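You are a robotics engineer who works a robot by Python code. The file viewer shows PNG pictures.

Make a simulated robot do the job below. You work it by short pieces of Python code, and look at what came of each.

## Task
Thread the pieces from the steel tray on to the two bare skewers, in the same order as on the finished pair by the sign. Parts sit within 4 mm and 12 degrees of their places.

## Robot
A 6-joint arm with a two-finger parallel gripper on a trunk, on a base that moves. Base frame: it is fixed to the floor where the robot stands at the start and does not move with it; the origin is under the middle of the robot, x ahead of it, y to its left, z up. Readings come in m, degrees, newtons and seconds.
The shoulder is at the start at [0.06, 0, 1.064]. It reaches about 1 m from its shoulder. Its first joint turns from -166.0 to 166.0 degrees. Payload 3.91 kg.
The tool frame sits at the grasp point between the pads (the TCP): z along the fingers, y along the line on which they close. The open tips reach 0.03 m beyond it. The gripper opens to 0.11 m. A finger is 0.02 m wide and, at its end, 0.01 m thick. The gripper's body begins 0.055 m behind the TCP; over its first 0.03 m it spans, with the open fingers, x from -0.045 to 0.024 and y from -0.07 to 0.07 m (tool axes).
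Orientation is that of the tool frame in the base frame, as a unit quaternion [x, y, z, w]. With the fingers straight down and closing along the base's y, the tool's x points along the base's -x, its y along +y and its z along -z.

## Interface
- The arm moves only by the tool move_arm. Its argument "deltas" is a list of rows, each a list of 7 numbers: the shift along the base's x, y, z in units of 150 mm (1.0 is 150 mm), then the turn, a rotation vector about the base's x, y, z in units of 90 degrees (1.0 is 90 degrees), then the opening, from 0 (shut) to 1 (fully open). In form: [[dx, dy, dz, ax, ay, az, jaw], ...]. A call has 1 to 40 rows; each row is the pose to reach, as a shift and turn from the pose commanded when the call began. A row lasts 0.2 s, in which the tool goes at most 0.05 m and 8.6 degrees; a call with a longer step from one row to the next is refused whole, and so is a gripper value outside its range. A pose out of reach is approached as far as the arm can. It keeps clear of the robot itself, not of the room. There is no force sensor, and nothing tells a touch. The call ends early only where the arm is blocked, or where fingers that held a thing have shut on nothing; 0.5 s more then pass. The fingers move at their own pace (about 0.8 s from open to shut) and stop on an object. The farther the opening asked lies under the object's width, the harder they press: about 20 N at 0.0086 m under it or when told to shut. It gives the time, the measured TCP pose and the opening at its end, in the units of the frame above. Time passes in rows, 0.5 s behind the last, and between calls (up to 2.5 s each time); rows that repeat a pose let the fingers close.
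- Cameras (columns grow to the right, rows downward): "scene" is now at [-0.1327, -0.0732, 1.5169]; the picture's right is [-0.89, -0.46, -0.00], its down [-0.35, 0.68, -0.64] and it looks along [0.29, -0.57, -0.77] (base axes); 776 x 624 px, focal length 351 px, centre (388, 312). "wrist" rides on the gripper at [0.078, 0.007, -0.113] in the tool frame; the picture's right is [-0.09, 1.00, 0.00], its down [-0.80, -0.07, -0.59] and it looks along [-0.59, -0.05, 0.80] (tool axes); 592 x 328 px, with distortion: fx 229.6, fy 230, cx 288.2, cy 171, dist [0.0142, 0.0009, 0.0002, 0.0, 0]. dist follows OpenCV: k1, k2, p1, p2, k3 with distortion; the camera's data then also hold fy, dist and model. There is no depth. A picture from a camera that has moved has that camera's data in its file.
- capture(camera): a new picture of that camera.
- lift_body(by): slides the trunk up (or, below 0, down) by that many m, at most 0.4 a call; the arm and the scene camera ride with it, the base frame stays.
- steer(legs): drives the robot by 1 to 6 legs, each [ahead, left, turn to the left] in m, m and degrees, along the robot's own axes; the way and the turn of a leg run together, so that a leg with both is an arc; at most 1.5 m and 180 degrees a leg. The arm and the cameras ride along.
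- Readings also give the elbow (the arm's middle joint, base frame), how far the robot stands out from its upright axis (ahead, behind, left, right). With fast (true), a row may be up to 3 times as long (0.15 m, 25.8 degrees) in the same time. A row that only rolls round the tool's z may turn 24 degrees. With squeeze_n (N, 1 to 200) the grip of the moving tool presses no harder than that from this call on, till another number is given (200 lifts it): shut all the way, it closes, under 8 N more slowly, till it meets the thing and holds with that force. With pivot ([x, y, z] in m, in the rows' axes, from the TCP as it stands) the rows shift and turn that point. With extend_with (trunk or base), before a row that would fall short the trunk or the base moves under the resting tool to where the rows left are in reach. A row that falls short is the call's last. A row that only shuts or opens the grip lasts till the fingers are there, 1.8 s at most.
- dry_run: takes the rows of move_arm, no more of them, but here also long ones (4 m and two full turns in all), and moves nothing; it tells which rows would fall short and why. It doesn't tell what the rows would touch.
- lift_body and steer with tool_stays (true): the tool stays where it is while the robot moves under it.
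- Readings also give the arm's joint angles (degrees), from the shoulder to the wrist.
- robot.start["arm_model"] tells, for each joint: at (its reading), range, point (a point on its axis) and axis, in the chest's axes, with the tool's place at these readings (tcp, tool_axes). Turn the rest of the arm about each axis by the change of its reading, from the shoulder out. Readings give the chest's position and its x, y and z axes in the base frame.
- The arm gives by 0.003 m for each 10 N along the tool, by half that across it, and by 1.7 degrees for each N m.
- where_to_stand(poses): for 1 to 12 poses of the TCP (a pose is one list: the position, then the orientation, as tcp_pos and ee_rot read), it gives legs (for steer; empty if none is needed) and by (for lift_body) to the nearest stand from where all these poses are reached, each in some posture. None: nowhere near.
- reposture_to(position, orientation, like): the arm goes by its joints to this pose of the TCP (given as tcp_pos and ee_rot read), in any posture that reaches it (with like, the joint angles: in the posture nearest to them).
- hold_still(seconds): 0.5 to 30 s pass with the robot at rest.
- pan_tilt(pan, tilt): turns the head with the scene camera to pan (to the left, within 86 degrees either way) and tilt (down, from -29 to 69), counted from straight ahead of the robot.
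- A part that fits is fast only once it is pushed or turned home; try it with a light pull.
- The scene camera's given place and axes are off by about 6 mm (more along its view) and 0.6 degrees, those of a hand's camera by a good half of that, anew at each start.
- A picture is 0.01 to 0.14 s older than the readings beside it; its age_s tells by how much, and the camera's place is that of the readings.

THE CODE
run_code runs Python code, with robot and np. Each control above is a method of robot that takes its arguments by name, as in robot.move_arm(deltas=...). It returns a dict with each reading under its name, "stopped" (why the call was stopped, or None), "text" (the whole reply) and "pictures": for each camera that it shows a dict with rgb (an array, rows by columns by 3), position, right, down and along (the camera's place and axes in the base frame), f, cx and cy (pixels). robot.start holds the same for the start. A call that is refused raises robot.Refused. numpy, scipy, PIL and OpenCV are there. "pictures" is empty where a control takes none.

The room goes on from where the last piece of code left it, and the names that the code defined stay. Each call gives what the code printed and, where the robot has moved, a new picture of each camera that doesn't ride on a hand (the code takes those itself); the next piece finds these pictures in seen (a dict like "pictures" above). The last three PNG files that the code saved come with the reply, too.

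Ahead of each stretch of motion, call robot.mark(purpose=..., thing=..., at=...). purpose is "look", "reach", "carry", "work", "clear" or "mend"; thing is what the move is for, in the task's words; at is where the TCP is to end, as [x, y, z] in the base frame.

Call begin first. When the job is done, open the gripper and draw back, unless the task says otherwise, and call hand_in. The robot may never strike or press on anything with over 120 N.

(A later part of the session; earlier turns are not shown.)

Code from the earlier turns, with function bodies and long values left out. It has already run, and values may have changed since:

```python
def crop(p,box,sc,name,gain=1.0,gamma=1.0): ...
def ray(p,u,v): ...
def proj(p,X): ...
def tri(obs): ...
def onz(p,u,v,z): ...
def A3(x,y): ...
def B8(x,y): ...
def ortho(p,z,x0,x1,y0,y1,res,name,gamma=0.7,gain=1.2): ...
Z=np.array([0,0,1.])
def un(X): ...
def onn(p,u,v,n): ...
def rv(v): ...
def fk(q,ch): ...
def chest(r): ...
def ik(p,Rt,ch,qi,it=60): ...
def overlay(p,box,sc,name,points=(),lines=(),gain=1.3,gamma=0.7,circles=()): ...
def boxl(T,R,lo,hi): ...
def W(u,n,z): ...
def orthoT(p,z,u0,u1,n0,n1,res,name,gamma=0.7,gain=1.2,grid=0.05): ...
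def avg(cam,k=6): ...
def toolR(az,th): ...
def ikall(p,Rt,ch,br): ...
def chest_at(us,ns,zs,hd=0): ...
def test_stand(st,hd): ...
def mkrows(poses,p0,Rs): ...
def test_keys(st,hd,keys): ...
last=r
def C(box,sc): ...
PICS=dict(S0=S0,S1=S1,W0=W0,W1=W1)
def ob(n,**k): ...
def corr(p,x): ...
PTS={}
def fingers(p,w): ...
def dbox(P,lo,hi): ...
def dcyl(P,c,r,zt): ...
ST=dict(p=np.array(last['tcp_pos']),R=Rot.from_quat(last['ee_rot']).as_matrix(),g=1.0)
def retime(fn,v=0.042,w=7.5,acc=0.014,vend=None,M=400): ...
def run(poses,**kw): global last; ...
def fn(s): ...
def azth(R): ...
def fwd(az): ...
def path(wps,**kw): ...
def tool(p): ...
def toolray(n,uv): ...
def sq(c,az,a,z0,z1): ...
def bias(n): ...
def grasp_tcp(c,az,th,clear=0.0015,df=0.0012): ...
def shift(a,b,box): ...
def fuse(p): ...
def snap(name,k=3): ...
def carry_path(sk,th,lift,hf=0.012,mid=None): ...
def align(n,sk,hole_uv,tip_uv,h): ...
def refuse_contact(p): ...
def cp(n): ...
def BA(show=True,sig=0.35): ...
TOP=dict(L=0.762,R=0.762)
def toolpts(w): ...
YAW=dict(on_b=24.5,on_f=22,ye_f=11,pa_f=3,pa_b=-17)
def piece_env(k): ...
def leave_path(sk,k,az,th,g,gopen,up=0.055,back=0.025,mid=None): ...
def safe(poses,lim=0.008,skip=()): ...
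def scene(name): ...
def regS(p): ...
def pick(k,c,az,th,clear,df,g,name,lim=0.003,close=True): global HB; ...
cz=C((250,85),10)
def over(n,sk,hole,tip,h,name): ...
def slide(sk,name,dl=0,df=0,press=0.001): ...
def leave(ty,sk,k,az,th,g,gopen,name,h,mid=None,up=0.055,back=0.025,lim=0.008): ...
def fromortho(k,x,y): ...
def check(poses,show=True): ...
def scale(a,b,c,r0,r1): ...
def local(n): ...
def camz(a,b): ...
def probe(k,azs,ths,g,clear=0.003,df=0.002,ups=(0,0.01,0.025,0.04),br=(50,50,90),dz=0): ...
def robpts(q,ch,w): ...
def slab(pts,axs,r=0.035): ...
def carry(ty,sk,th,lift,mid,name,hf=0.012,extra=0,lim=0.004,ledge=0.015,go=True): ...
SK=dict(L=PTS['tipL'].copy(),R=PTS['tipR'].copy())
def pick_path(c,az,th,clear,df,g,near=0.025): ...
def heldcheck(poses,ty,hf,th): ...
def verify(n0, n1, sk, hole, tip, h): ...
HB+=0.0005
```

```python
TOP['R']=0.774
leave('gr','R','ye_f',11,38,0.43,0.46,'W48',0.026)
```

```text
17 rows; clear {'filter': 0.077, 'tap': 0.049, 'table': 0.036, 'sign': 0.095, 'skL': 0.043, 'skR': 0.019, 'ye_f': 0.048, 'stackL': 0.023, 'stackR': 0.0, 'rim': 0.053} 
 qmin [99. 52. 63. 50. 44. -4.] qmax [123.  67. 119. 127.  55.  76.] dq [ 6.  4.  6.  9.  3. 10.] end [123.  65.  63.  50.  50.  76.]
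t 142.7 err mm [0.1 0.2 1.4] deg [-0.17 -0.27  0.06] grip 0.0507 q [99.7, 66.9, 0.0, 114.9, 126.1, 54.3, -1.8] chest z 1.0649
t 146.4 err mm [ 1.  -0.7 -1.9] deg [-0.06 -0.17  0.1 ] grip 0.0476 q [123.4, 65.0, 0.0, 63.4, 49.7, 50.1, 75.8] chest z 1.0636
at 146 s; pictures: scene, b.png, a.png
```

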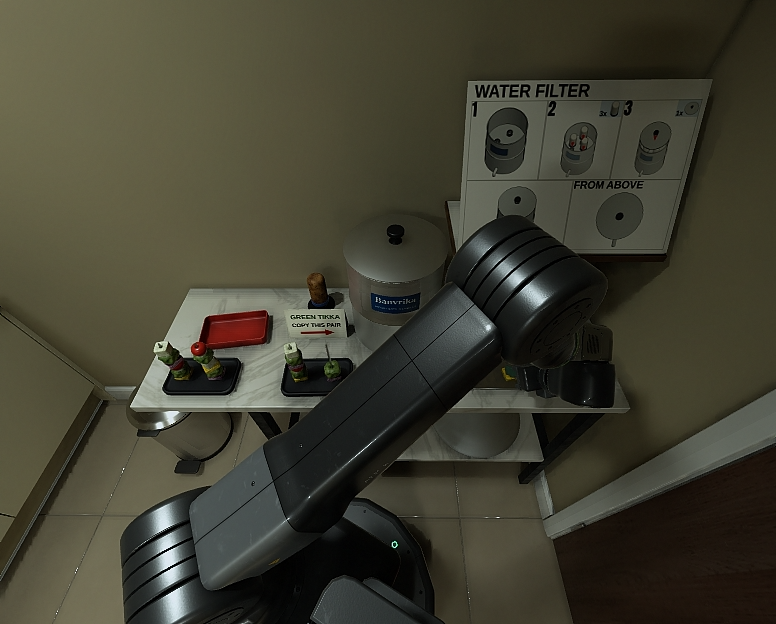

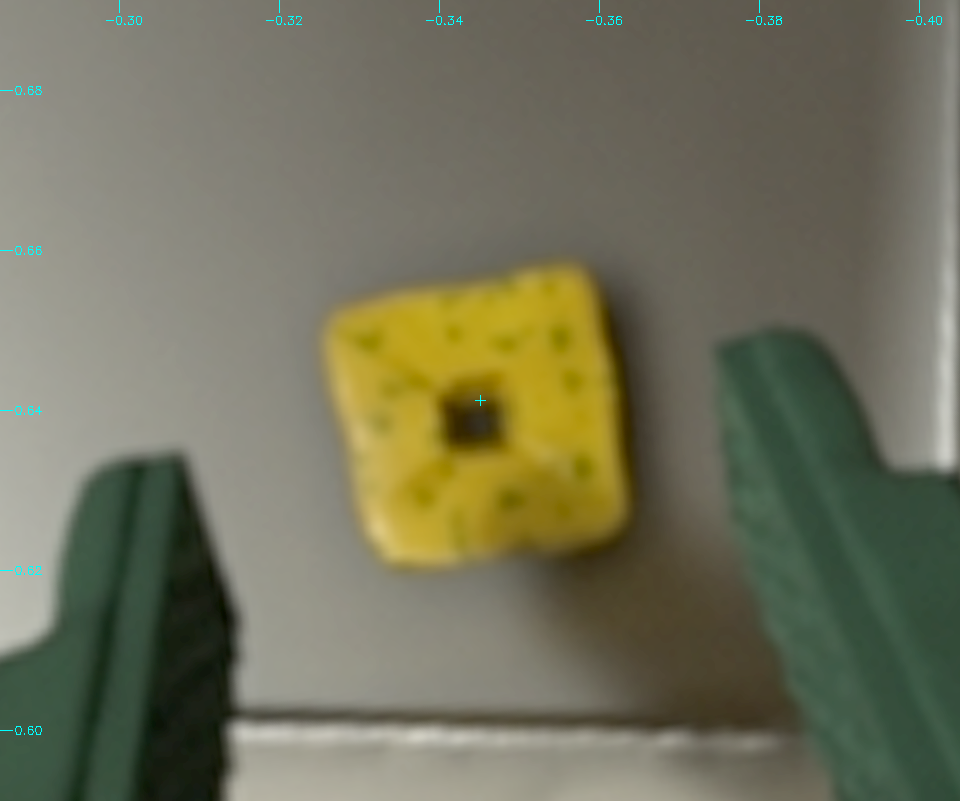

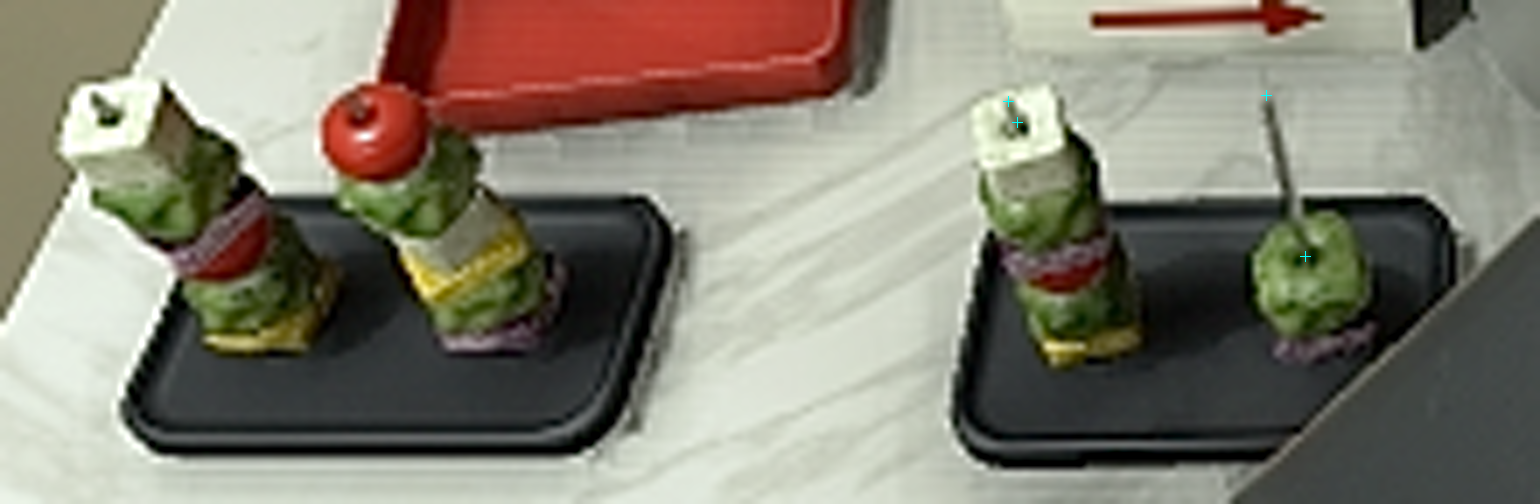

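```python
if pick('ye_f',fromortho('ye_f',476,415)-0.6*local('W48'),10,38,.002,.0012,0.43,'W49',lim=0.002) and abs(last['grip_width']-0.034)<0.003:
    crop(PICS['W49'],(190,60,400,220),4,'c.png',1.3,.7)
    carry('ye','R',38,0.03,[(W(-0.275,0.618,0.855),13,38,0)],'W50',hf=0.0115)
```

```text
7 rows; clear {'table': 0.007, 'pa_b': 0.113, 'ye_f': 0.006, 'rim': 0.017} 
 qmin [121.  65.  60.  50.  46.  75.] qmax [123.  71.  63.  52.  50.  77.] dq [1. 2. 1. 1. 1. 1.] end [121.  71.  60.  52.  46.  75.]
t 149.3 err mm [-0.6 -0.5 -0.3] deg [0.   0.04 0.14] grip 0.0337 q [121.5, 71.0, 0.0, 60.5, 52.5, 46.3, 74.3] chest z 1.0636
held piece clear {'skR': 0.013}
16 rows; clear {'filter': 0.066, 'tap': 0.065, 'ledge': 0.106, 'table': 0.014, 'skL': 0.07, 'skR': 0.032, 'pa_b': 0.116, 'stackL': 0.06, 'stackR': 0.11, 'rim': 0.022} 
 qmin [87. 30. 60. 51. 25. 61.] qmax [122.  71. 117.  84.  48.  77.] dq [5. 4. 6. 5. 3. 2.] end [ 87.  30. 117.  84.  25.  61.]
t 152.9 err mm [ 0.7  0.4 -0.1] deg [ 0.16 -0.13  0.49] grip 0.0333 q [88.1, 30.4, 0.0, 117.2, 83.3, 25.4, 60.5] chest z 1.0636
tip expected [[391. 281.]]
at 153 s; pictures: scene, c.png, b.png, a.png
```

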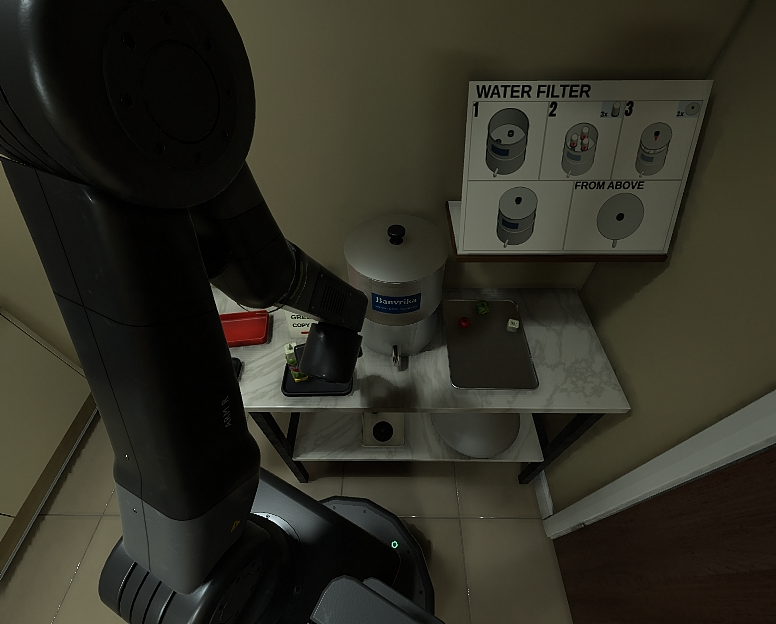

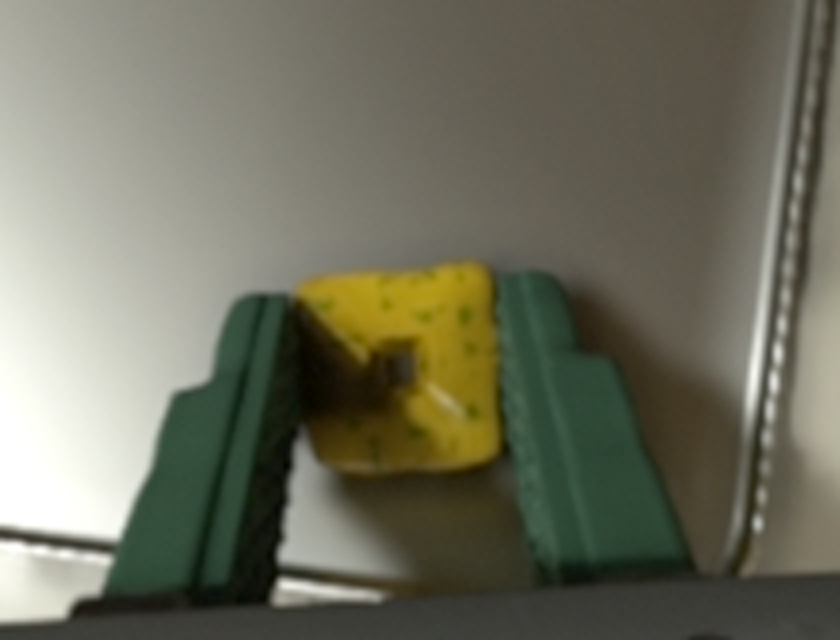

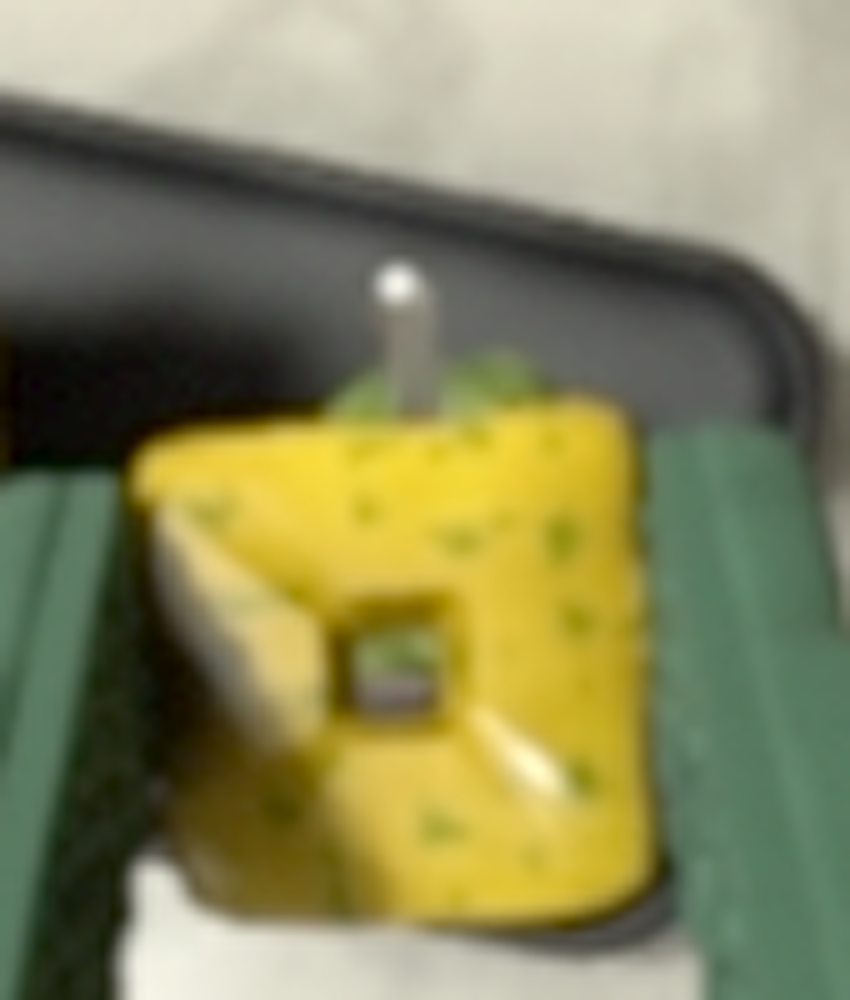

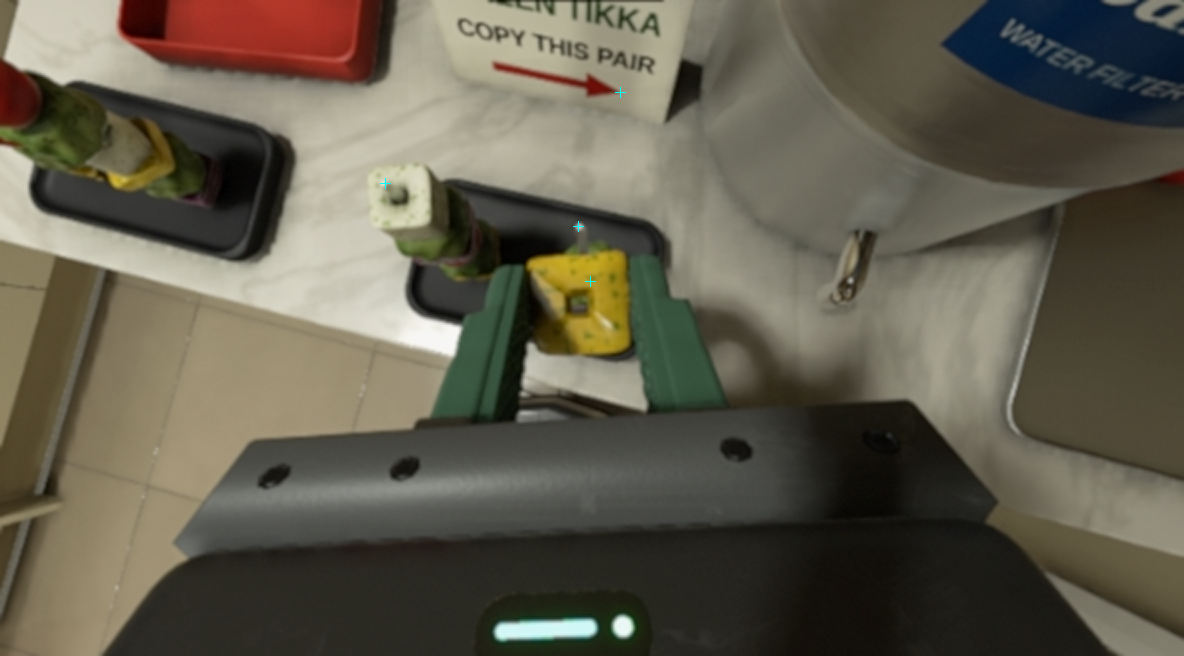

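```python
over('W50','R',(398,670),(396,284),0.005,'W51')
probe('pa_b',(-17,),(40,42,44),0.36,.0055,.001,ups=(0,0.015,0.03))
```

```text
hole f,left 11.8 -0.1 tip [0.091  0.6311 0.8954] dev [-0.4 -0.2  0. ]
t 154.2 err mm [-0.   0.8  0.5] deg [ 0.18  0.27 -0.17] grip 0.0333 q [84.0, 32.9, 0.0, 113.8, 84.9, 22.7, 62.8] chest z 1.0636
tip should show at [[404. 683.]]
-17 40 [108.  76.  48.  44.  26. 117.] 0.0 {'ledge': 0.0078, 'rim': 0.0015} -40 [-0.341  0.732  1.029] 0.0
-17 42 [109.  76.  48.  49.  25. 112.] 0.0 {'ledge': 0.015, 'rim': 0.0015} -41 [-0.348  0.728  1.02 ] 0.0
-17 44 [109.  76.  49.  55.  25. 106.] 0.0 {'ledge': 0.0246, 'rim': 0.0015} -42 [-0.353  0.724  1.011] 0.0
at 154 s; pictures: scene, b.png
```

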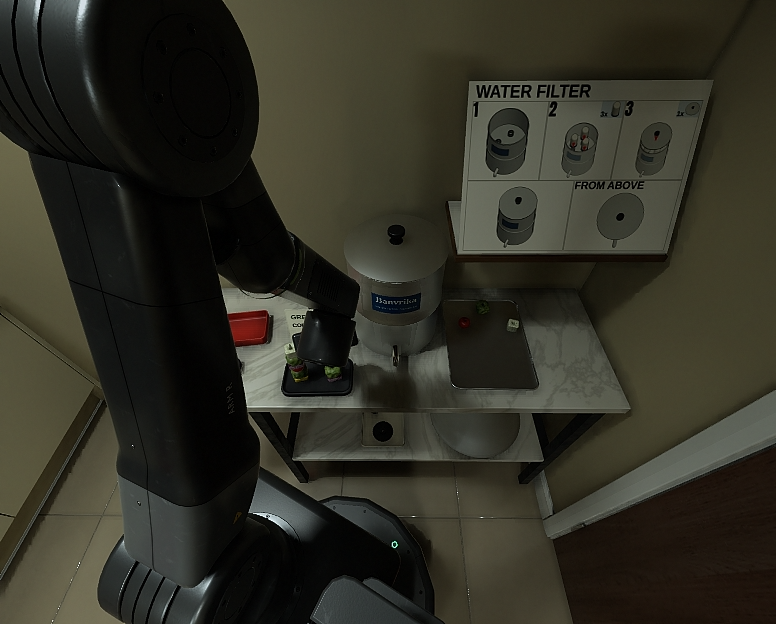

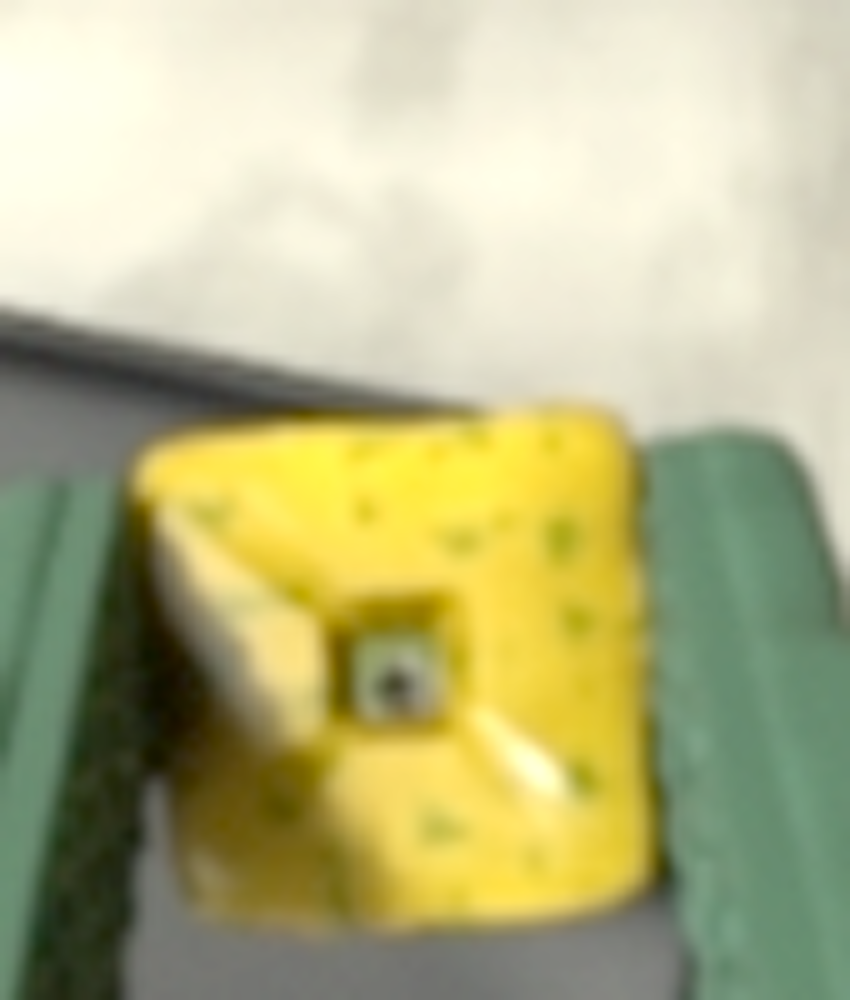

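```python
slide('R','W52',dl=0.0004,press=0.0015)
```

```text
14 rows; clear {'filter': 0.087, 'tap': 0.085, 'table': 0.059, 'sign': 0.098, 'skL': 0.049, 'skR': 0.01, 'stackL': 0.029, 'stackR': 0.001} 
 qmin [ 84.  33. 113.  85.  23.  20.] qmax [ 91.  53. 114. 117.  30.  63.] dq [1. 3. 0. 5. 1. 7.] end [ 91.  53. 113. 117.  30.  20.]
t 157.2 err mm [0.  0.1 3.1] deg [-0.05  0.16 -0.07] grip 0.0336 q [91.1, 52.8, 0.0, 113.9, 118.2, 30.1, 18.8] chest z 1.0638
underside z 0.8011554217067279 expected 0.8
at 157 s; pictures: scene, b.png
```

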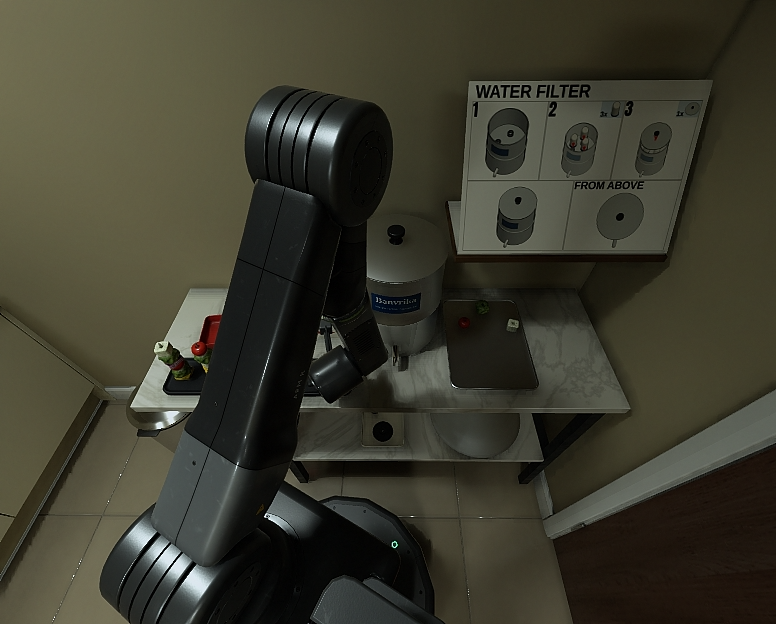

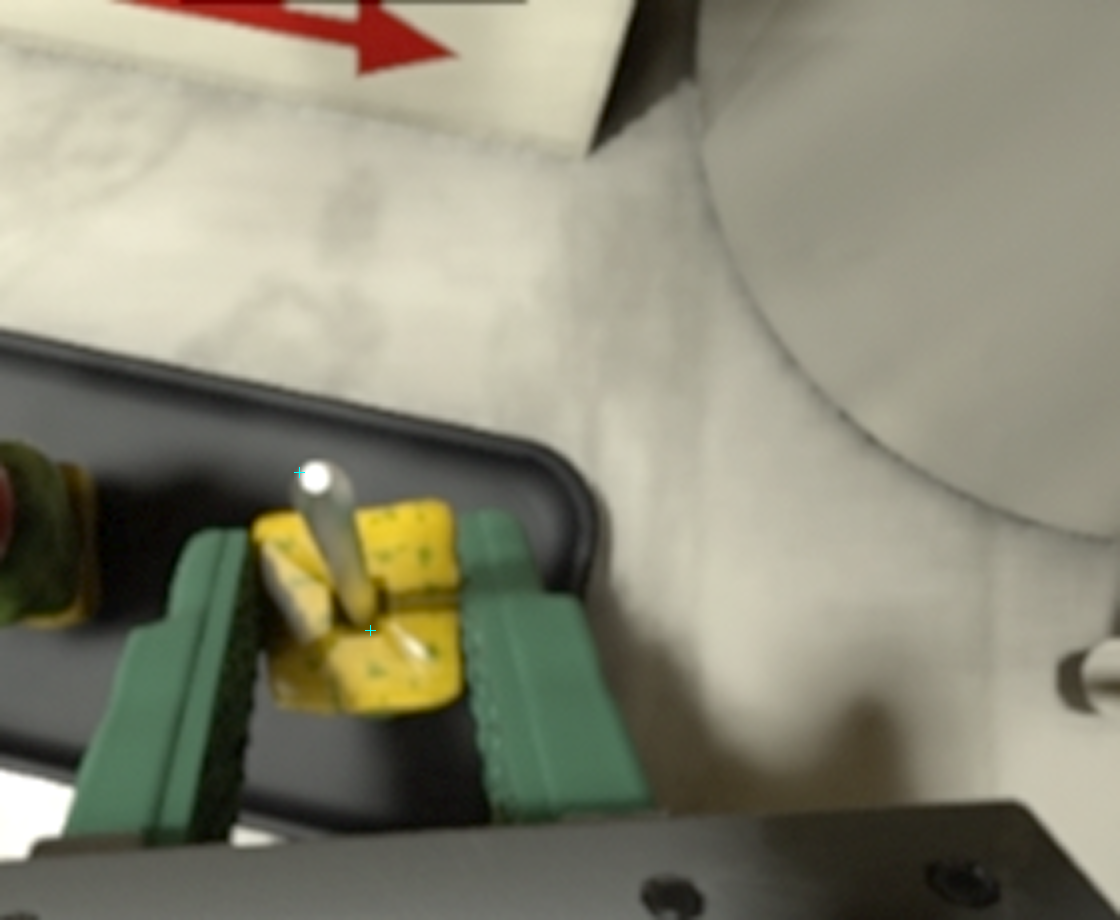

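```python
TOP['R']=0.8005
mid=[(W(-0.305,0.655,0.845),-5,44,0.36)]
poses=leave_path('R','pa_b',-17,44,0.36,0.44,0.04,0.03,mid);m,Q=check(poses,False);print(m['ledge'])
if m['ledge']>0.025:
    leave('ye','R','pa_b',-17,44,0.36,0.44,'W53',0.010,mid=mid,up=0.04,back=0.03)
```

```text
0.04424558008357351
19 rows; clear {'filter': 0.079, 'tap': 0.054, 'ledge': 0.044, 'table': 0.046, 'sign': 0.095, 'skL': 0.041, 'skR': 0.019, 'tom_b': 0.082, 'gr_b1': 0.069, 'pa_b': 0.027, 'stackL': 0.021, 'stackR': 0.001, 'rim': 0.039} 
 qmin [91. 46. 56. 57. 25. 19.] qmax [119.  70. 119. 118.  36. 102.] dq [6. 3. 6. 9. 3. 8.] end [111.  70.  56.  57.  25. 102.]
t 157.8 err mm [1.  0.6 0.5] deg [ 0.06  0.05 -0.19] grip 0.0487 q [91.2, 53.3, 0.0, 113.9, 118.7, 30.4, 18.0] chest z 1.0634
t 161.8 err mm [-0.1  2.1 -1.2] deg [0.39 0.13 0.39] grip 0.0395 q [111.3, 69.9, 0.0, 56.6, 57.8, 25.3, 100.7] chest z 1.0641
at 162 s; pictures: scene, b.png, a.png
```

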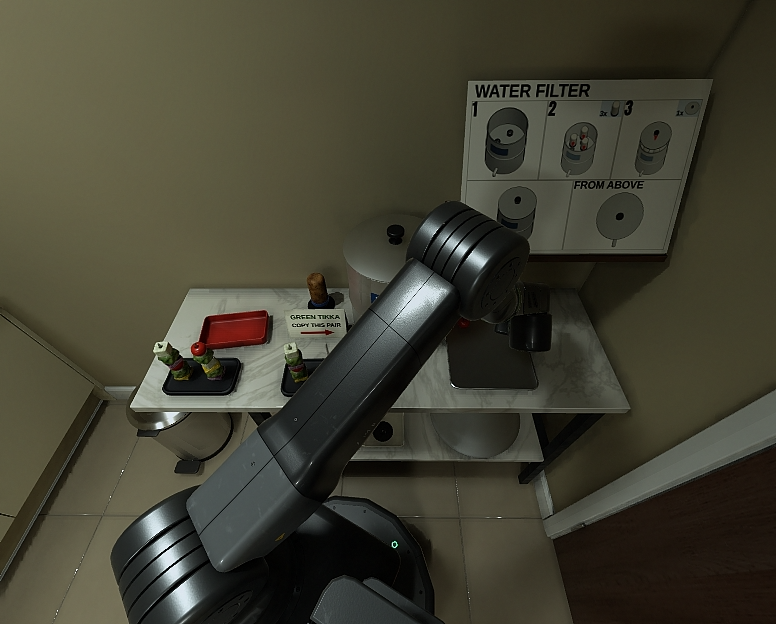

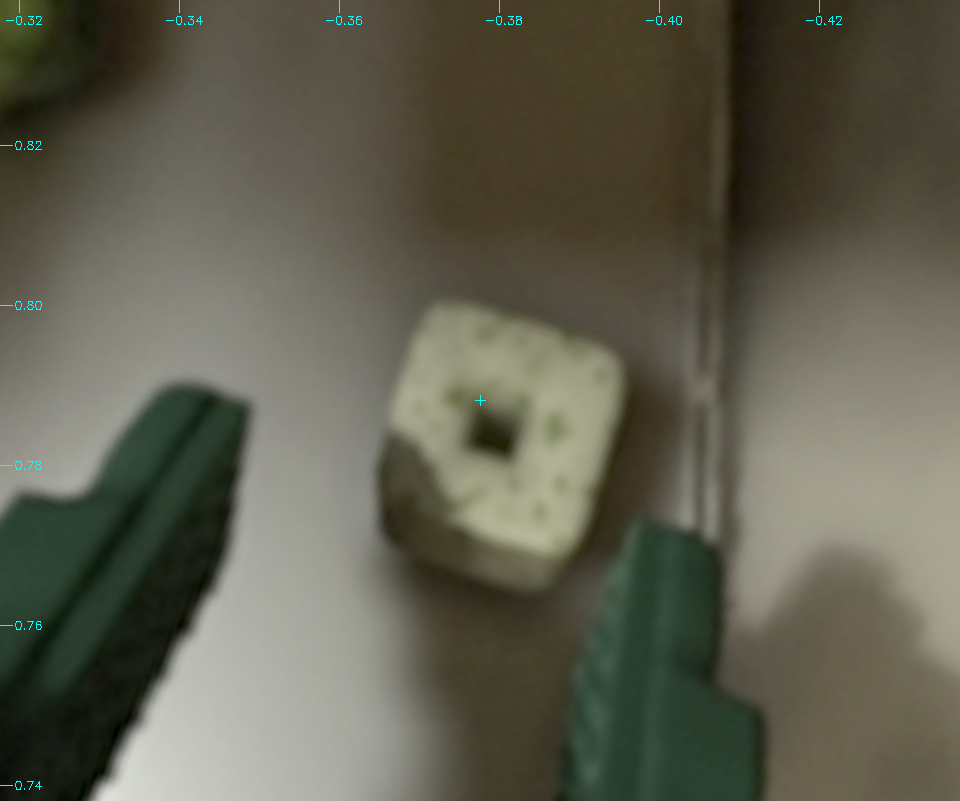

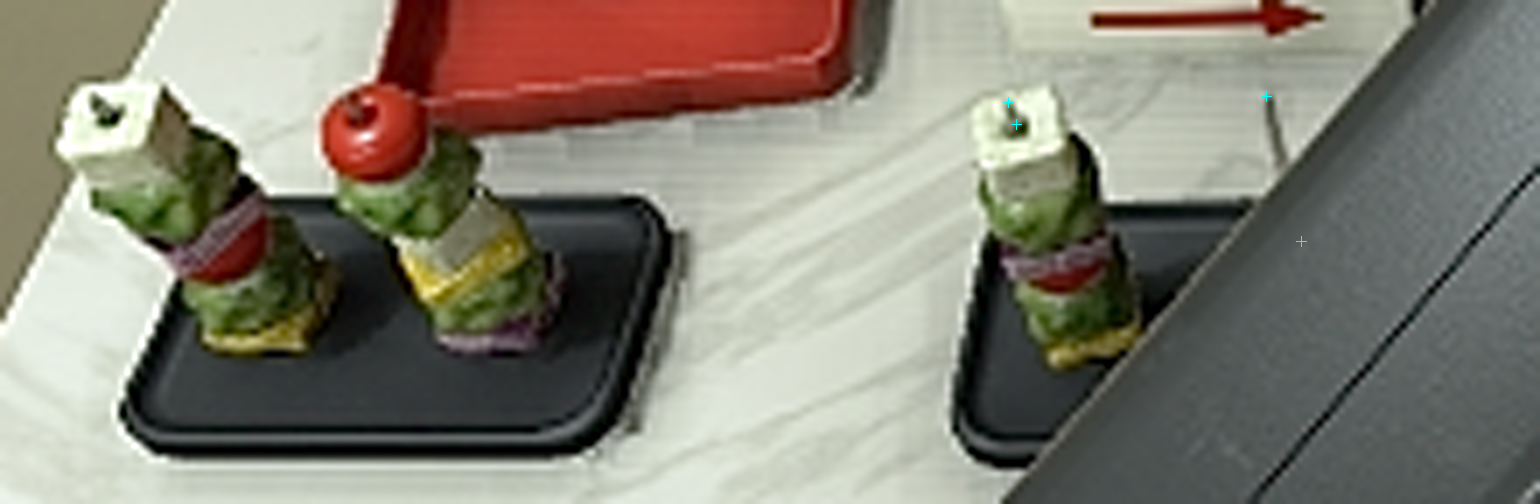

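```python
YAW['pa_b']=-18
if pick('pa_b',fromortho('pa_b',498,427)-0.6*local('W53'),-18,44,.0057,.0003,0.36,'W54',lim=0.001) and abs(last['grip_width']-0.027)<0.003:
    crop(PICS['W54'],(190,60,400,220),4,'c.png',1.3,.7)
    carry('pa','R',44,0.018,[(W(-0.345,0.72,0.82),-13,44,0),(W(-0.26,0.65,0.862),-2,44,0)],'W55',hf=0.013,extra=0.002,lim=0.003)
```

```text
7 rows; clear {'filter': 0.112, 'ledge': 0.032, 'table': 0.011, 'tom_b': 0.071, 'gr_b1': 0.048, 'pa_b': 0.006, 'rim': 0.002} 
 qmin [109.  70.  50.  54.  24. 101.] qmax [111.  76.  57.  58.  25. 107.] dq [1. 2. 2. 2. 0. 3.] end [110.  76.  50.  55.  24. 106.]
t 164.5 err mm [0.8 0.4 0.4] deg [-0.08  0.01 -0.04] grip 0.0265 q [109.7, 75.7, 0.0, 50.0, 55.8, 23.7, 105.2] chest z 1.0641
held piece clear {'skR': 0.018}
18 rows; clear {'filter': 0.066, 'tap': 0.063, 'ledge': 0.037, 'table': 0.017, 'skL': 0.073, 'skR': 0.037, 'tom_b': 0.075, 'gr_b1': 0.053, 'stackL': 0.064, 'stackR': 0.104, 'rim': 0.009} 
 qmin [94. 32. 50. 54. 24. 43.] qmax [116.  76. 120.  96.  38. 107.] dq [4. 4. 6. 6. 3. 9.] end [ 94.  32. 120.  96.  32.  43.]
t 168.6 err mm [-0.6  0.6 -0.5] deg [ 0.31 -0.03  0.37] grip 0.0264 q [94.1, 32.1, 0.0, 119.4, 95.3, 31.9, 43.6] chest z 1.065
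tip expected [[388. 312.]]
at 169 s; pictures: scene, c.png, b.png, a.png
```

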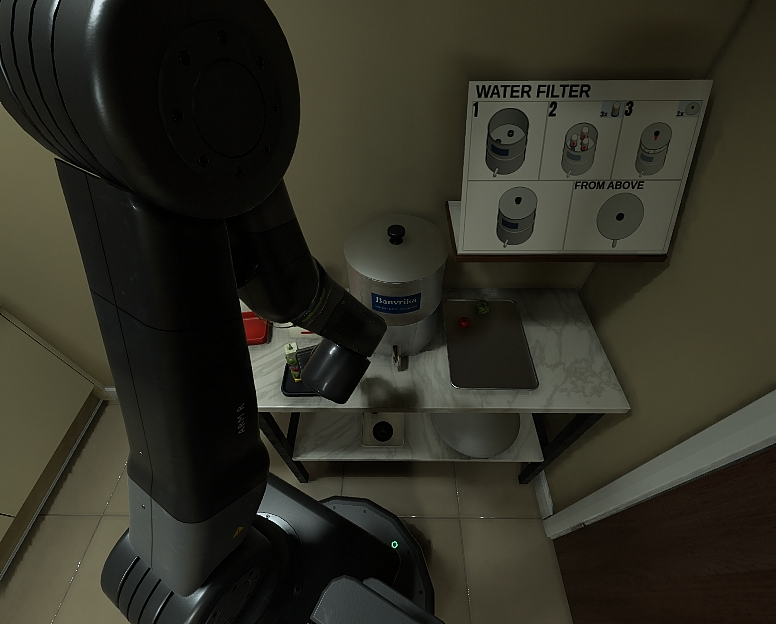

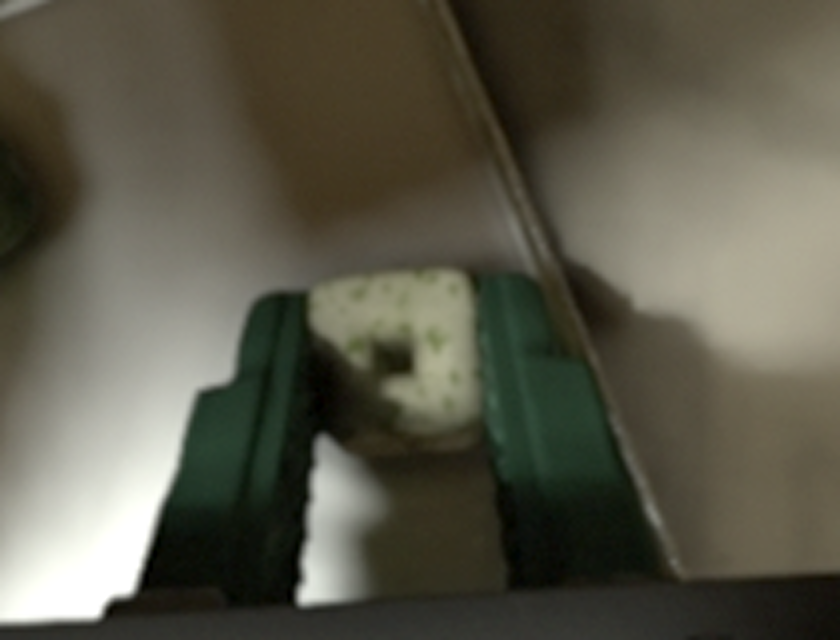

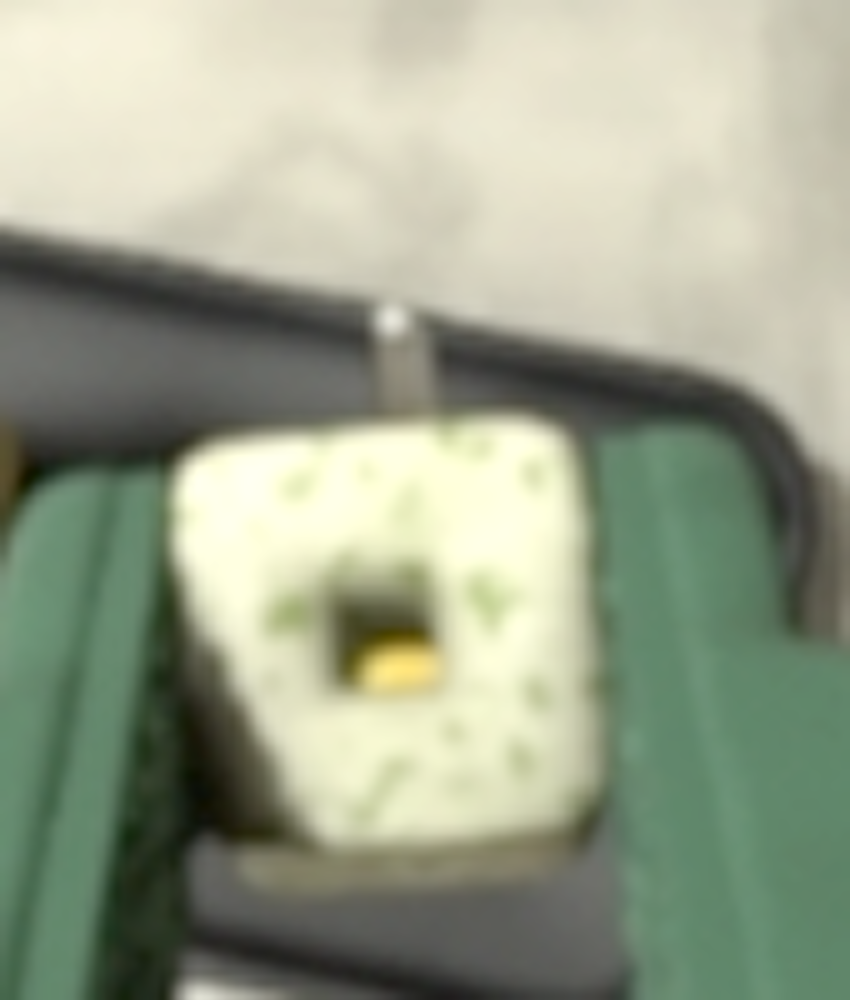

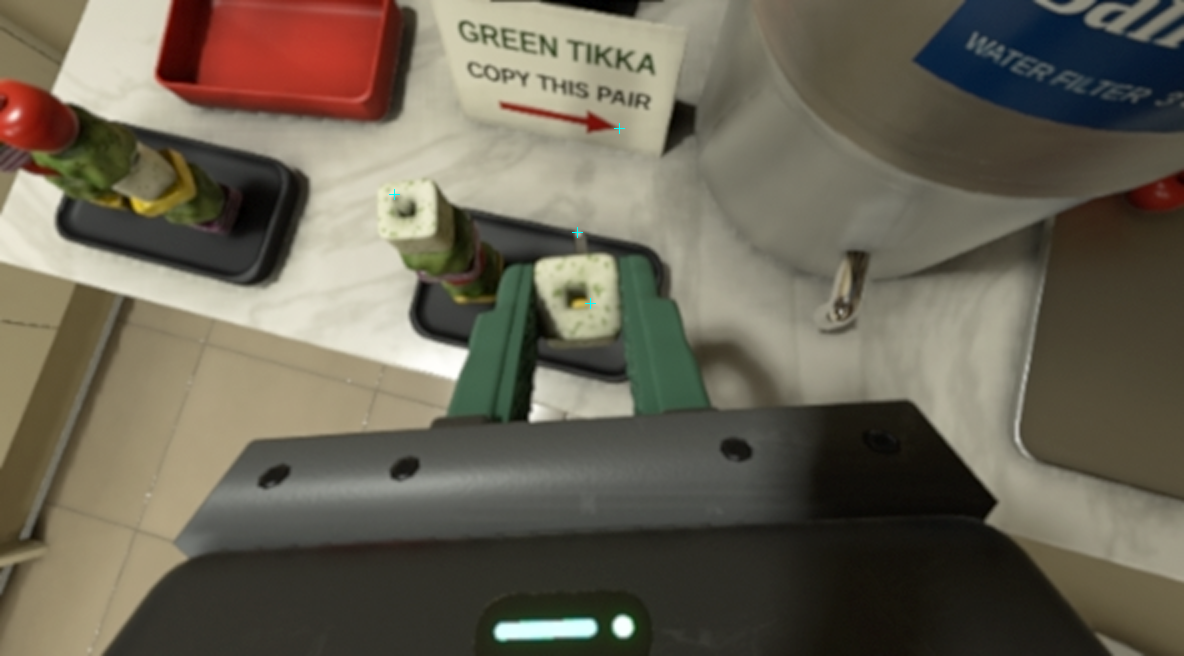

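```python
align('W55','R',cz(386,636),cz(393,321),0.020)
over('W55','R',(397,666),(391,321),0.011,'W56')
verify('W55','W56','R',(397,666),(393,321),0.011)
```

```text
hole f,left 14.0 -0.0 tip [0.0908 0.6306 0.8954] dev [-0.6 -0.7  0. ]
hole f,left 13.9 -0.2 tip [0.091  0.6305 0.8954] dev [-0.4 -0.7  0. ]
t 170.0 err mm [0.5 0.3 0.9] deg [ 0.31 -0.03  0.37] grip 0.0264 q [89.5, 34.5, 0.0, 116.1, 98.3, 29.6, 44.8] chest z 1.065
tip should show at [[409. 709.]]
tip - hole: ahead -0.37 left -1.68 mm; match 0.973
at 170 s; pictures: scene, b.png, a.png
```

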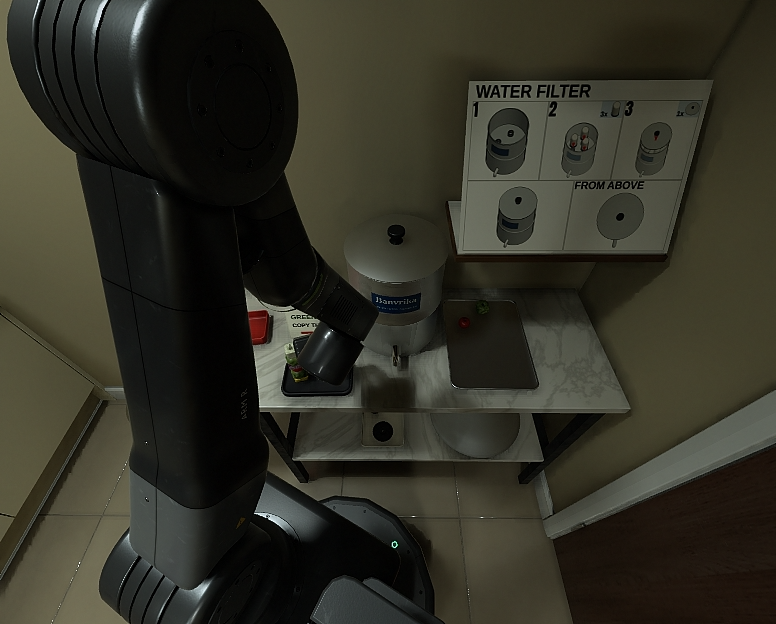

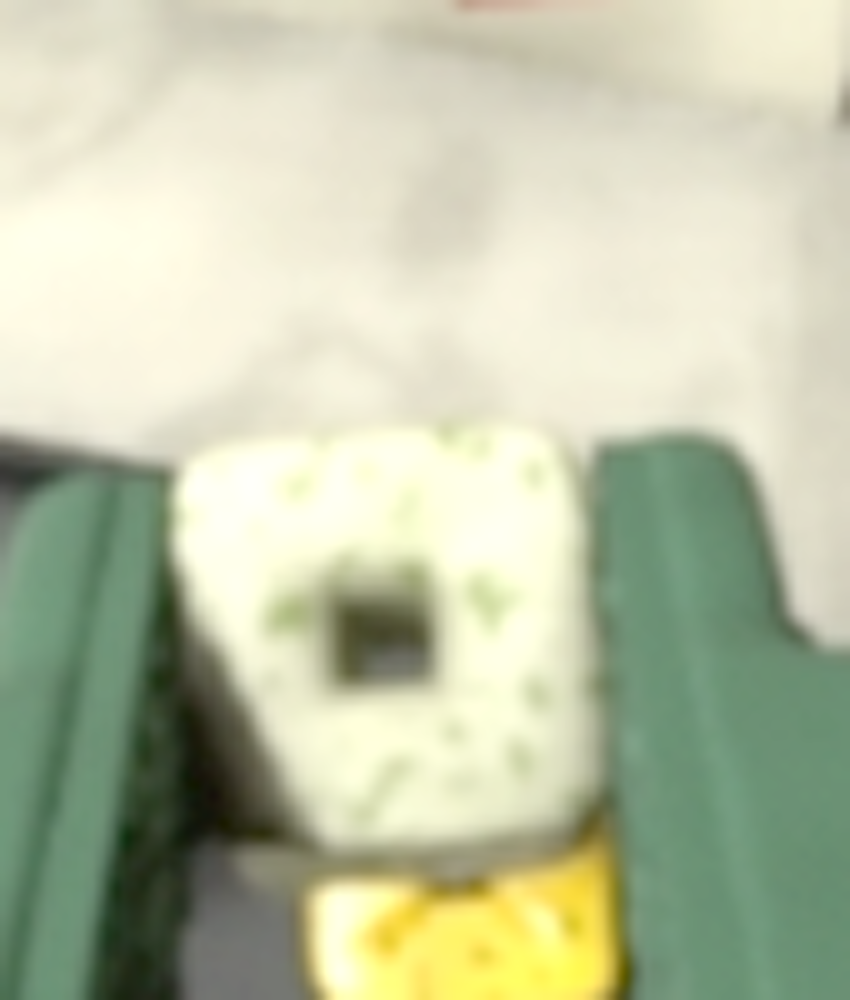

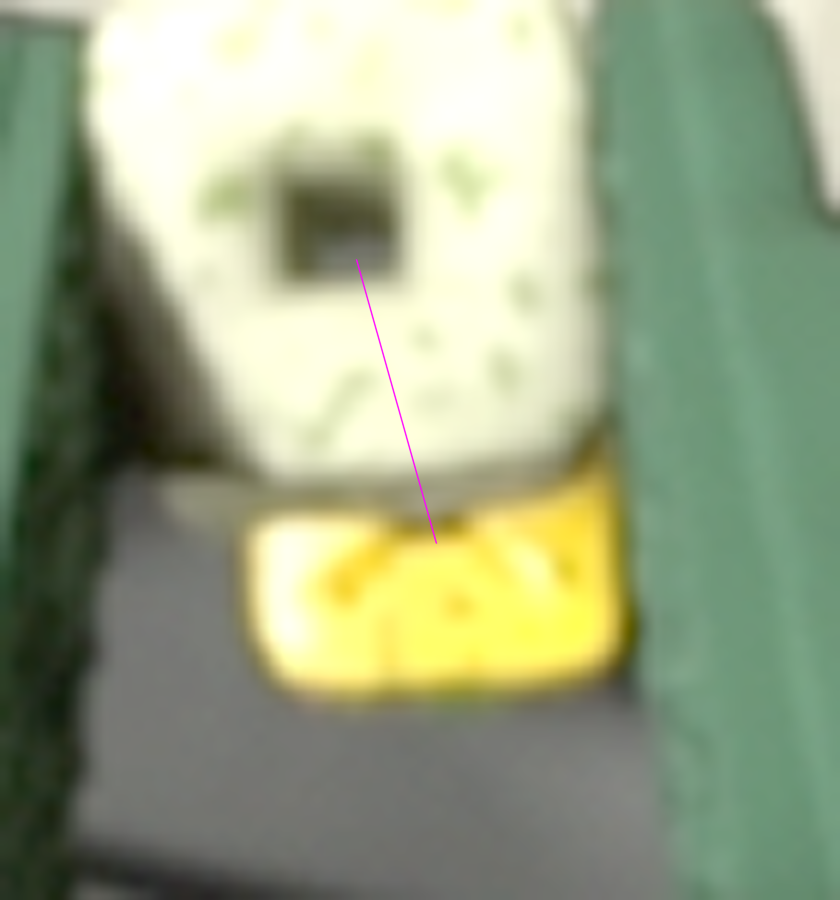

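```python
slide('R','W57',dl=-0.0008,df=-0.0002,press=0.001)
probe('gr_b1',(4,8,12,16),(51,53),0.43,.004,-.002,ups=(0,0.01,0.018))
probe('tom_b',(5,12,20),(44,46),0.38,.004,0,ups=(0,0.01,0.025))
```

```text
13 rows; clear {'filter': 0.087, 'tap': 0.09, 'table': 0.073, 'sign': 0.099, 'skL': 0.051, 'skR': 0.009, 'stackL': 0.031, 'stackR': 0.005} 
 qmin [ 90.  34. 116.  98.  30.  13.] qmax [ 94.  54. 116. 121.  38.  45.] dq [1. 3. 0. 3. 1. 5.] end [ 94.  54. 116. 121.  38.  13.]
t 173.0 err mm [0.6 1.3 0.7] deg [ 0.23 -0.03  0.19] grip 0.0264 q [94.4, 53.3, 0.0, 115.8, 119.8, 37.6, 13.8] chest z 1.065
underside z 0.809793025006339 expected 0.8105
4 51 [107.  80.  43.  67.  39.  84.] 0.0 {'ledge': 0.0216, 'tom_b': 0.0155, 'rim': 0.0189} -55 [-0.264  0.729  1.01 ] 0.0
8 51 [107.  81.  41.  65.  43.  83.] 0.0 {'ledge': 0.0225, 'tom_b': 0.0176, 'rim': 0.0171} -56 [-0.266  0.724  1.013] 0.0
12 51 [108.  82.  38.  63.  47.  83.] 0.0 {'ledge': 0.0212, 'tom_b': 0.0183, 'rim': 0.0154} -38 [-0.366  0.73   1.01 ] 0.0
16 51 [108.  83.  35.  61.  51.  83.] 0.0 {'ledge': 0.0187, 'tom_b': 0.0197, 'rim': 0.0139} -37 [-0.368  0.727  1.016] 0.0
4 53 [108.  80.  43.  70.  40.  80.] 0.0 {'ledge': 0.0267, 'tom_b': 0.0158, 'rim': 0.0194} -55 [-0.27   0.723  1.008] 0.0
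8 53 [108.  81.  41.  68.  44.  80.] 0.0 {'ledge': 0.0279, 'tom_b': 0.0166, 'rim': 0.0175} -55 [-0.278  0.725  1.006] 0.0
12 53 [109.  82.  38.  66.  48.  80.] 0.0 {'ledge': 0.0286, 'tom_b': 0.0175, 'rim': 0.0159} -56 [-0.28   0.72   1.008] 0.0
16 53 [109.  83.  35.  64.  52.  80.] 0.0 {'ledge': 0.0281, 'tom_b': 0.019, 'rim': 0.0144} -38 [-0.38   0.725  1.005] 0.0
5 44 [106.  72.  60.  67.  34.  79.] 0.0 {'ledge': 0.0282, 'rim': 0.0159} -51 [-0.233  0.719  1.01 ] 0.0
12 44 [107.  73.  57.  63.  40.  78.] 0.0 {'ledge': 0.0282, 'rim': 0.0162} -51 [-0.246  0.722  1.007] 0.0
20 44 [107.  75.  53.  58.  47.  76.] 0.0 {'ledge': 0.0237, 'rim': 0.0168} -41 [-0.33   0.726  1.01 ] 0.0
5 46 [107.  72.  60.  71.  35.  75.] 0.0 {'ledge': 0.0344, 'rim': 0.0159} -51 [-0.241  0.713  1.008] 0.0
12 46 [107.  73.  57.  66.  41.  74.] 0.0 {'ledge': 0.034, 'rim': 0.0163} -51 [-0.254  0.716  1.005] 0.0
20 46 [108.  75.  53.  61.  48.  73.] 0.0 {'ledge': 0.032, 'rim': 0.0168} -52 [-0.263  0.716  1.008] 0.0
at 173 s; pictures: scene, b.png
```

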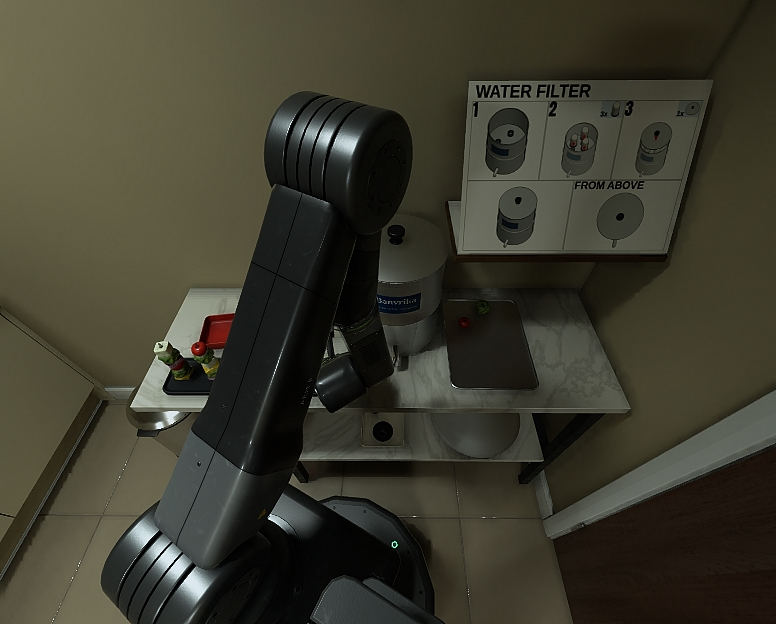

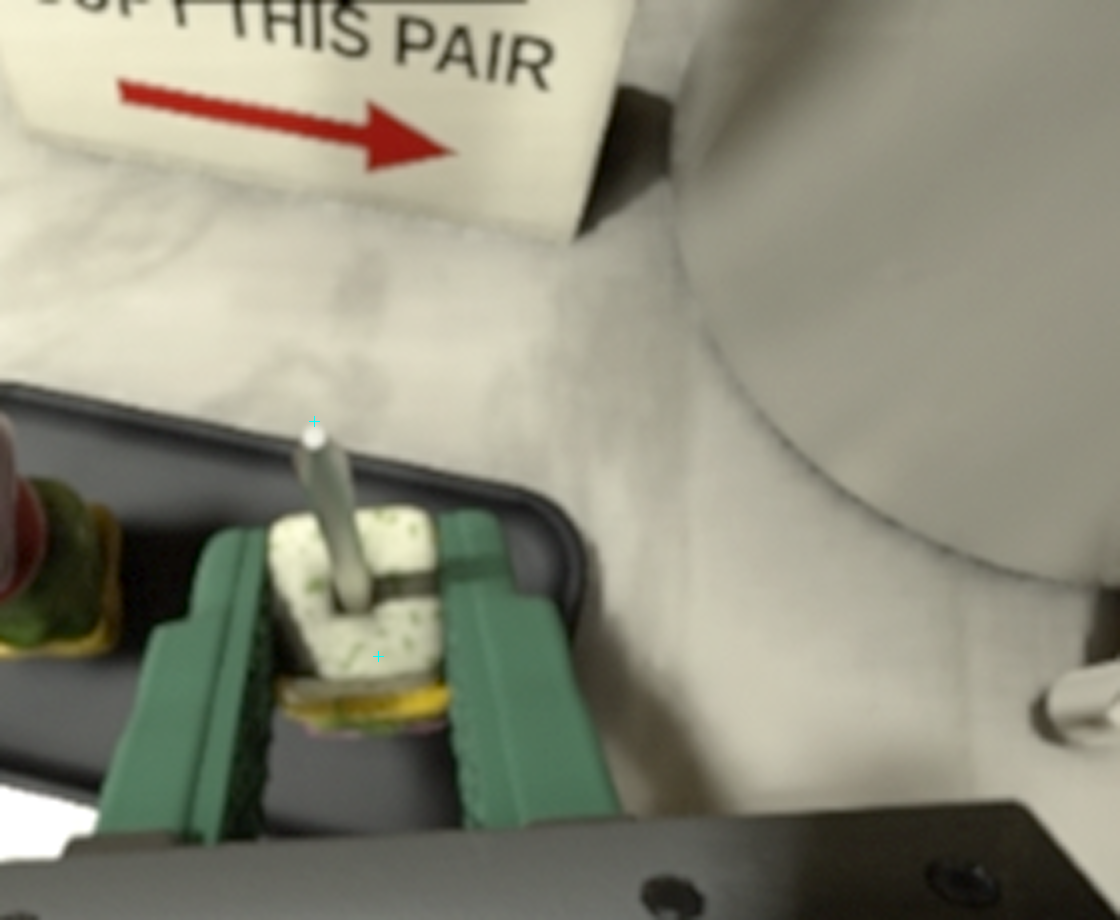

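```python
TOP['R']=0.810;PTS['gr_b1']=W(-.3068,.8512,.770)
mid=[(W(-0.29,0.66,0.845),12,51,0.44),(W(-0.322,0.74,0.825),10,52,0.44)]
poses=leave_path('R','gr_b1',10,52,0.44,0.44,0.035,0.04,mid);m,Q=check(poses,False);print(m['ledge'])
if m['ledge']>0.025:
    leave('pa','R','gr_b1',10,52,0.44,0.44,'W58',0.022,mid=mid,up=0.035,back=0.04)
```

```text
0.04078883011064425
19 rows; clear {'filter': 0.08, 'tap': 0.056, 'ledge': 0.041, 'wall': 0.117, 'table': 0.041, 'sign': 0.096, 'skL': 0.043, 'skR': 0.019, 'tom_b': 0.023, 'gr_b1': 0.029, 'stackL': 0.023, 'stackR': 0.0, 'rim': 0.058} 
 qmin [94. 47. 47. 66. 38. 13.] qmax [122.  76. 120. 121.  51.  78.] dq [ 6.  3.  7. 11.  2.  7.] end [111.  76.  47.  66.  47.  78.]
t 174.0 err mm [0.1 1.3 0.6] deg [ 0.23 -0.03  0.19] grip 0.0488 q [94.5, 53.4, 0.0, 115.9, 119.9, 37.7, 13.6] chest z 1.065
t 178.1 err mm [-0.8  1.2  0.2] deg [0.01 0.22 0.02] grip 0.0488 q [111.7, 75.4, 0.0, 47.7, 66.5, 47.2, 76.9] chest z 1.0649
at 178 s; pictures: scene, b.png, a.png
```

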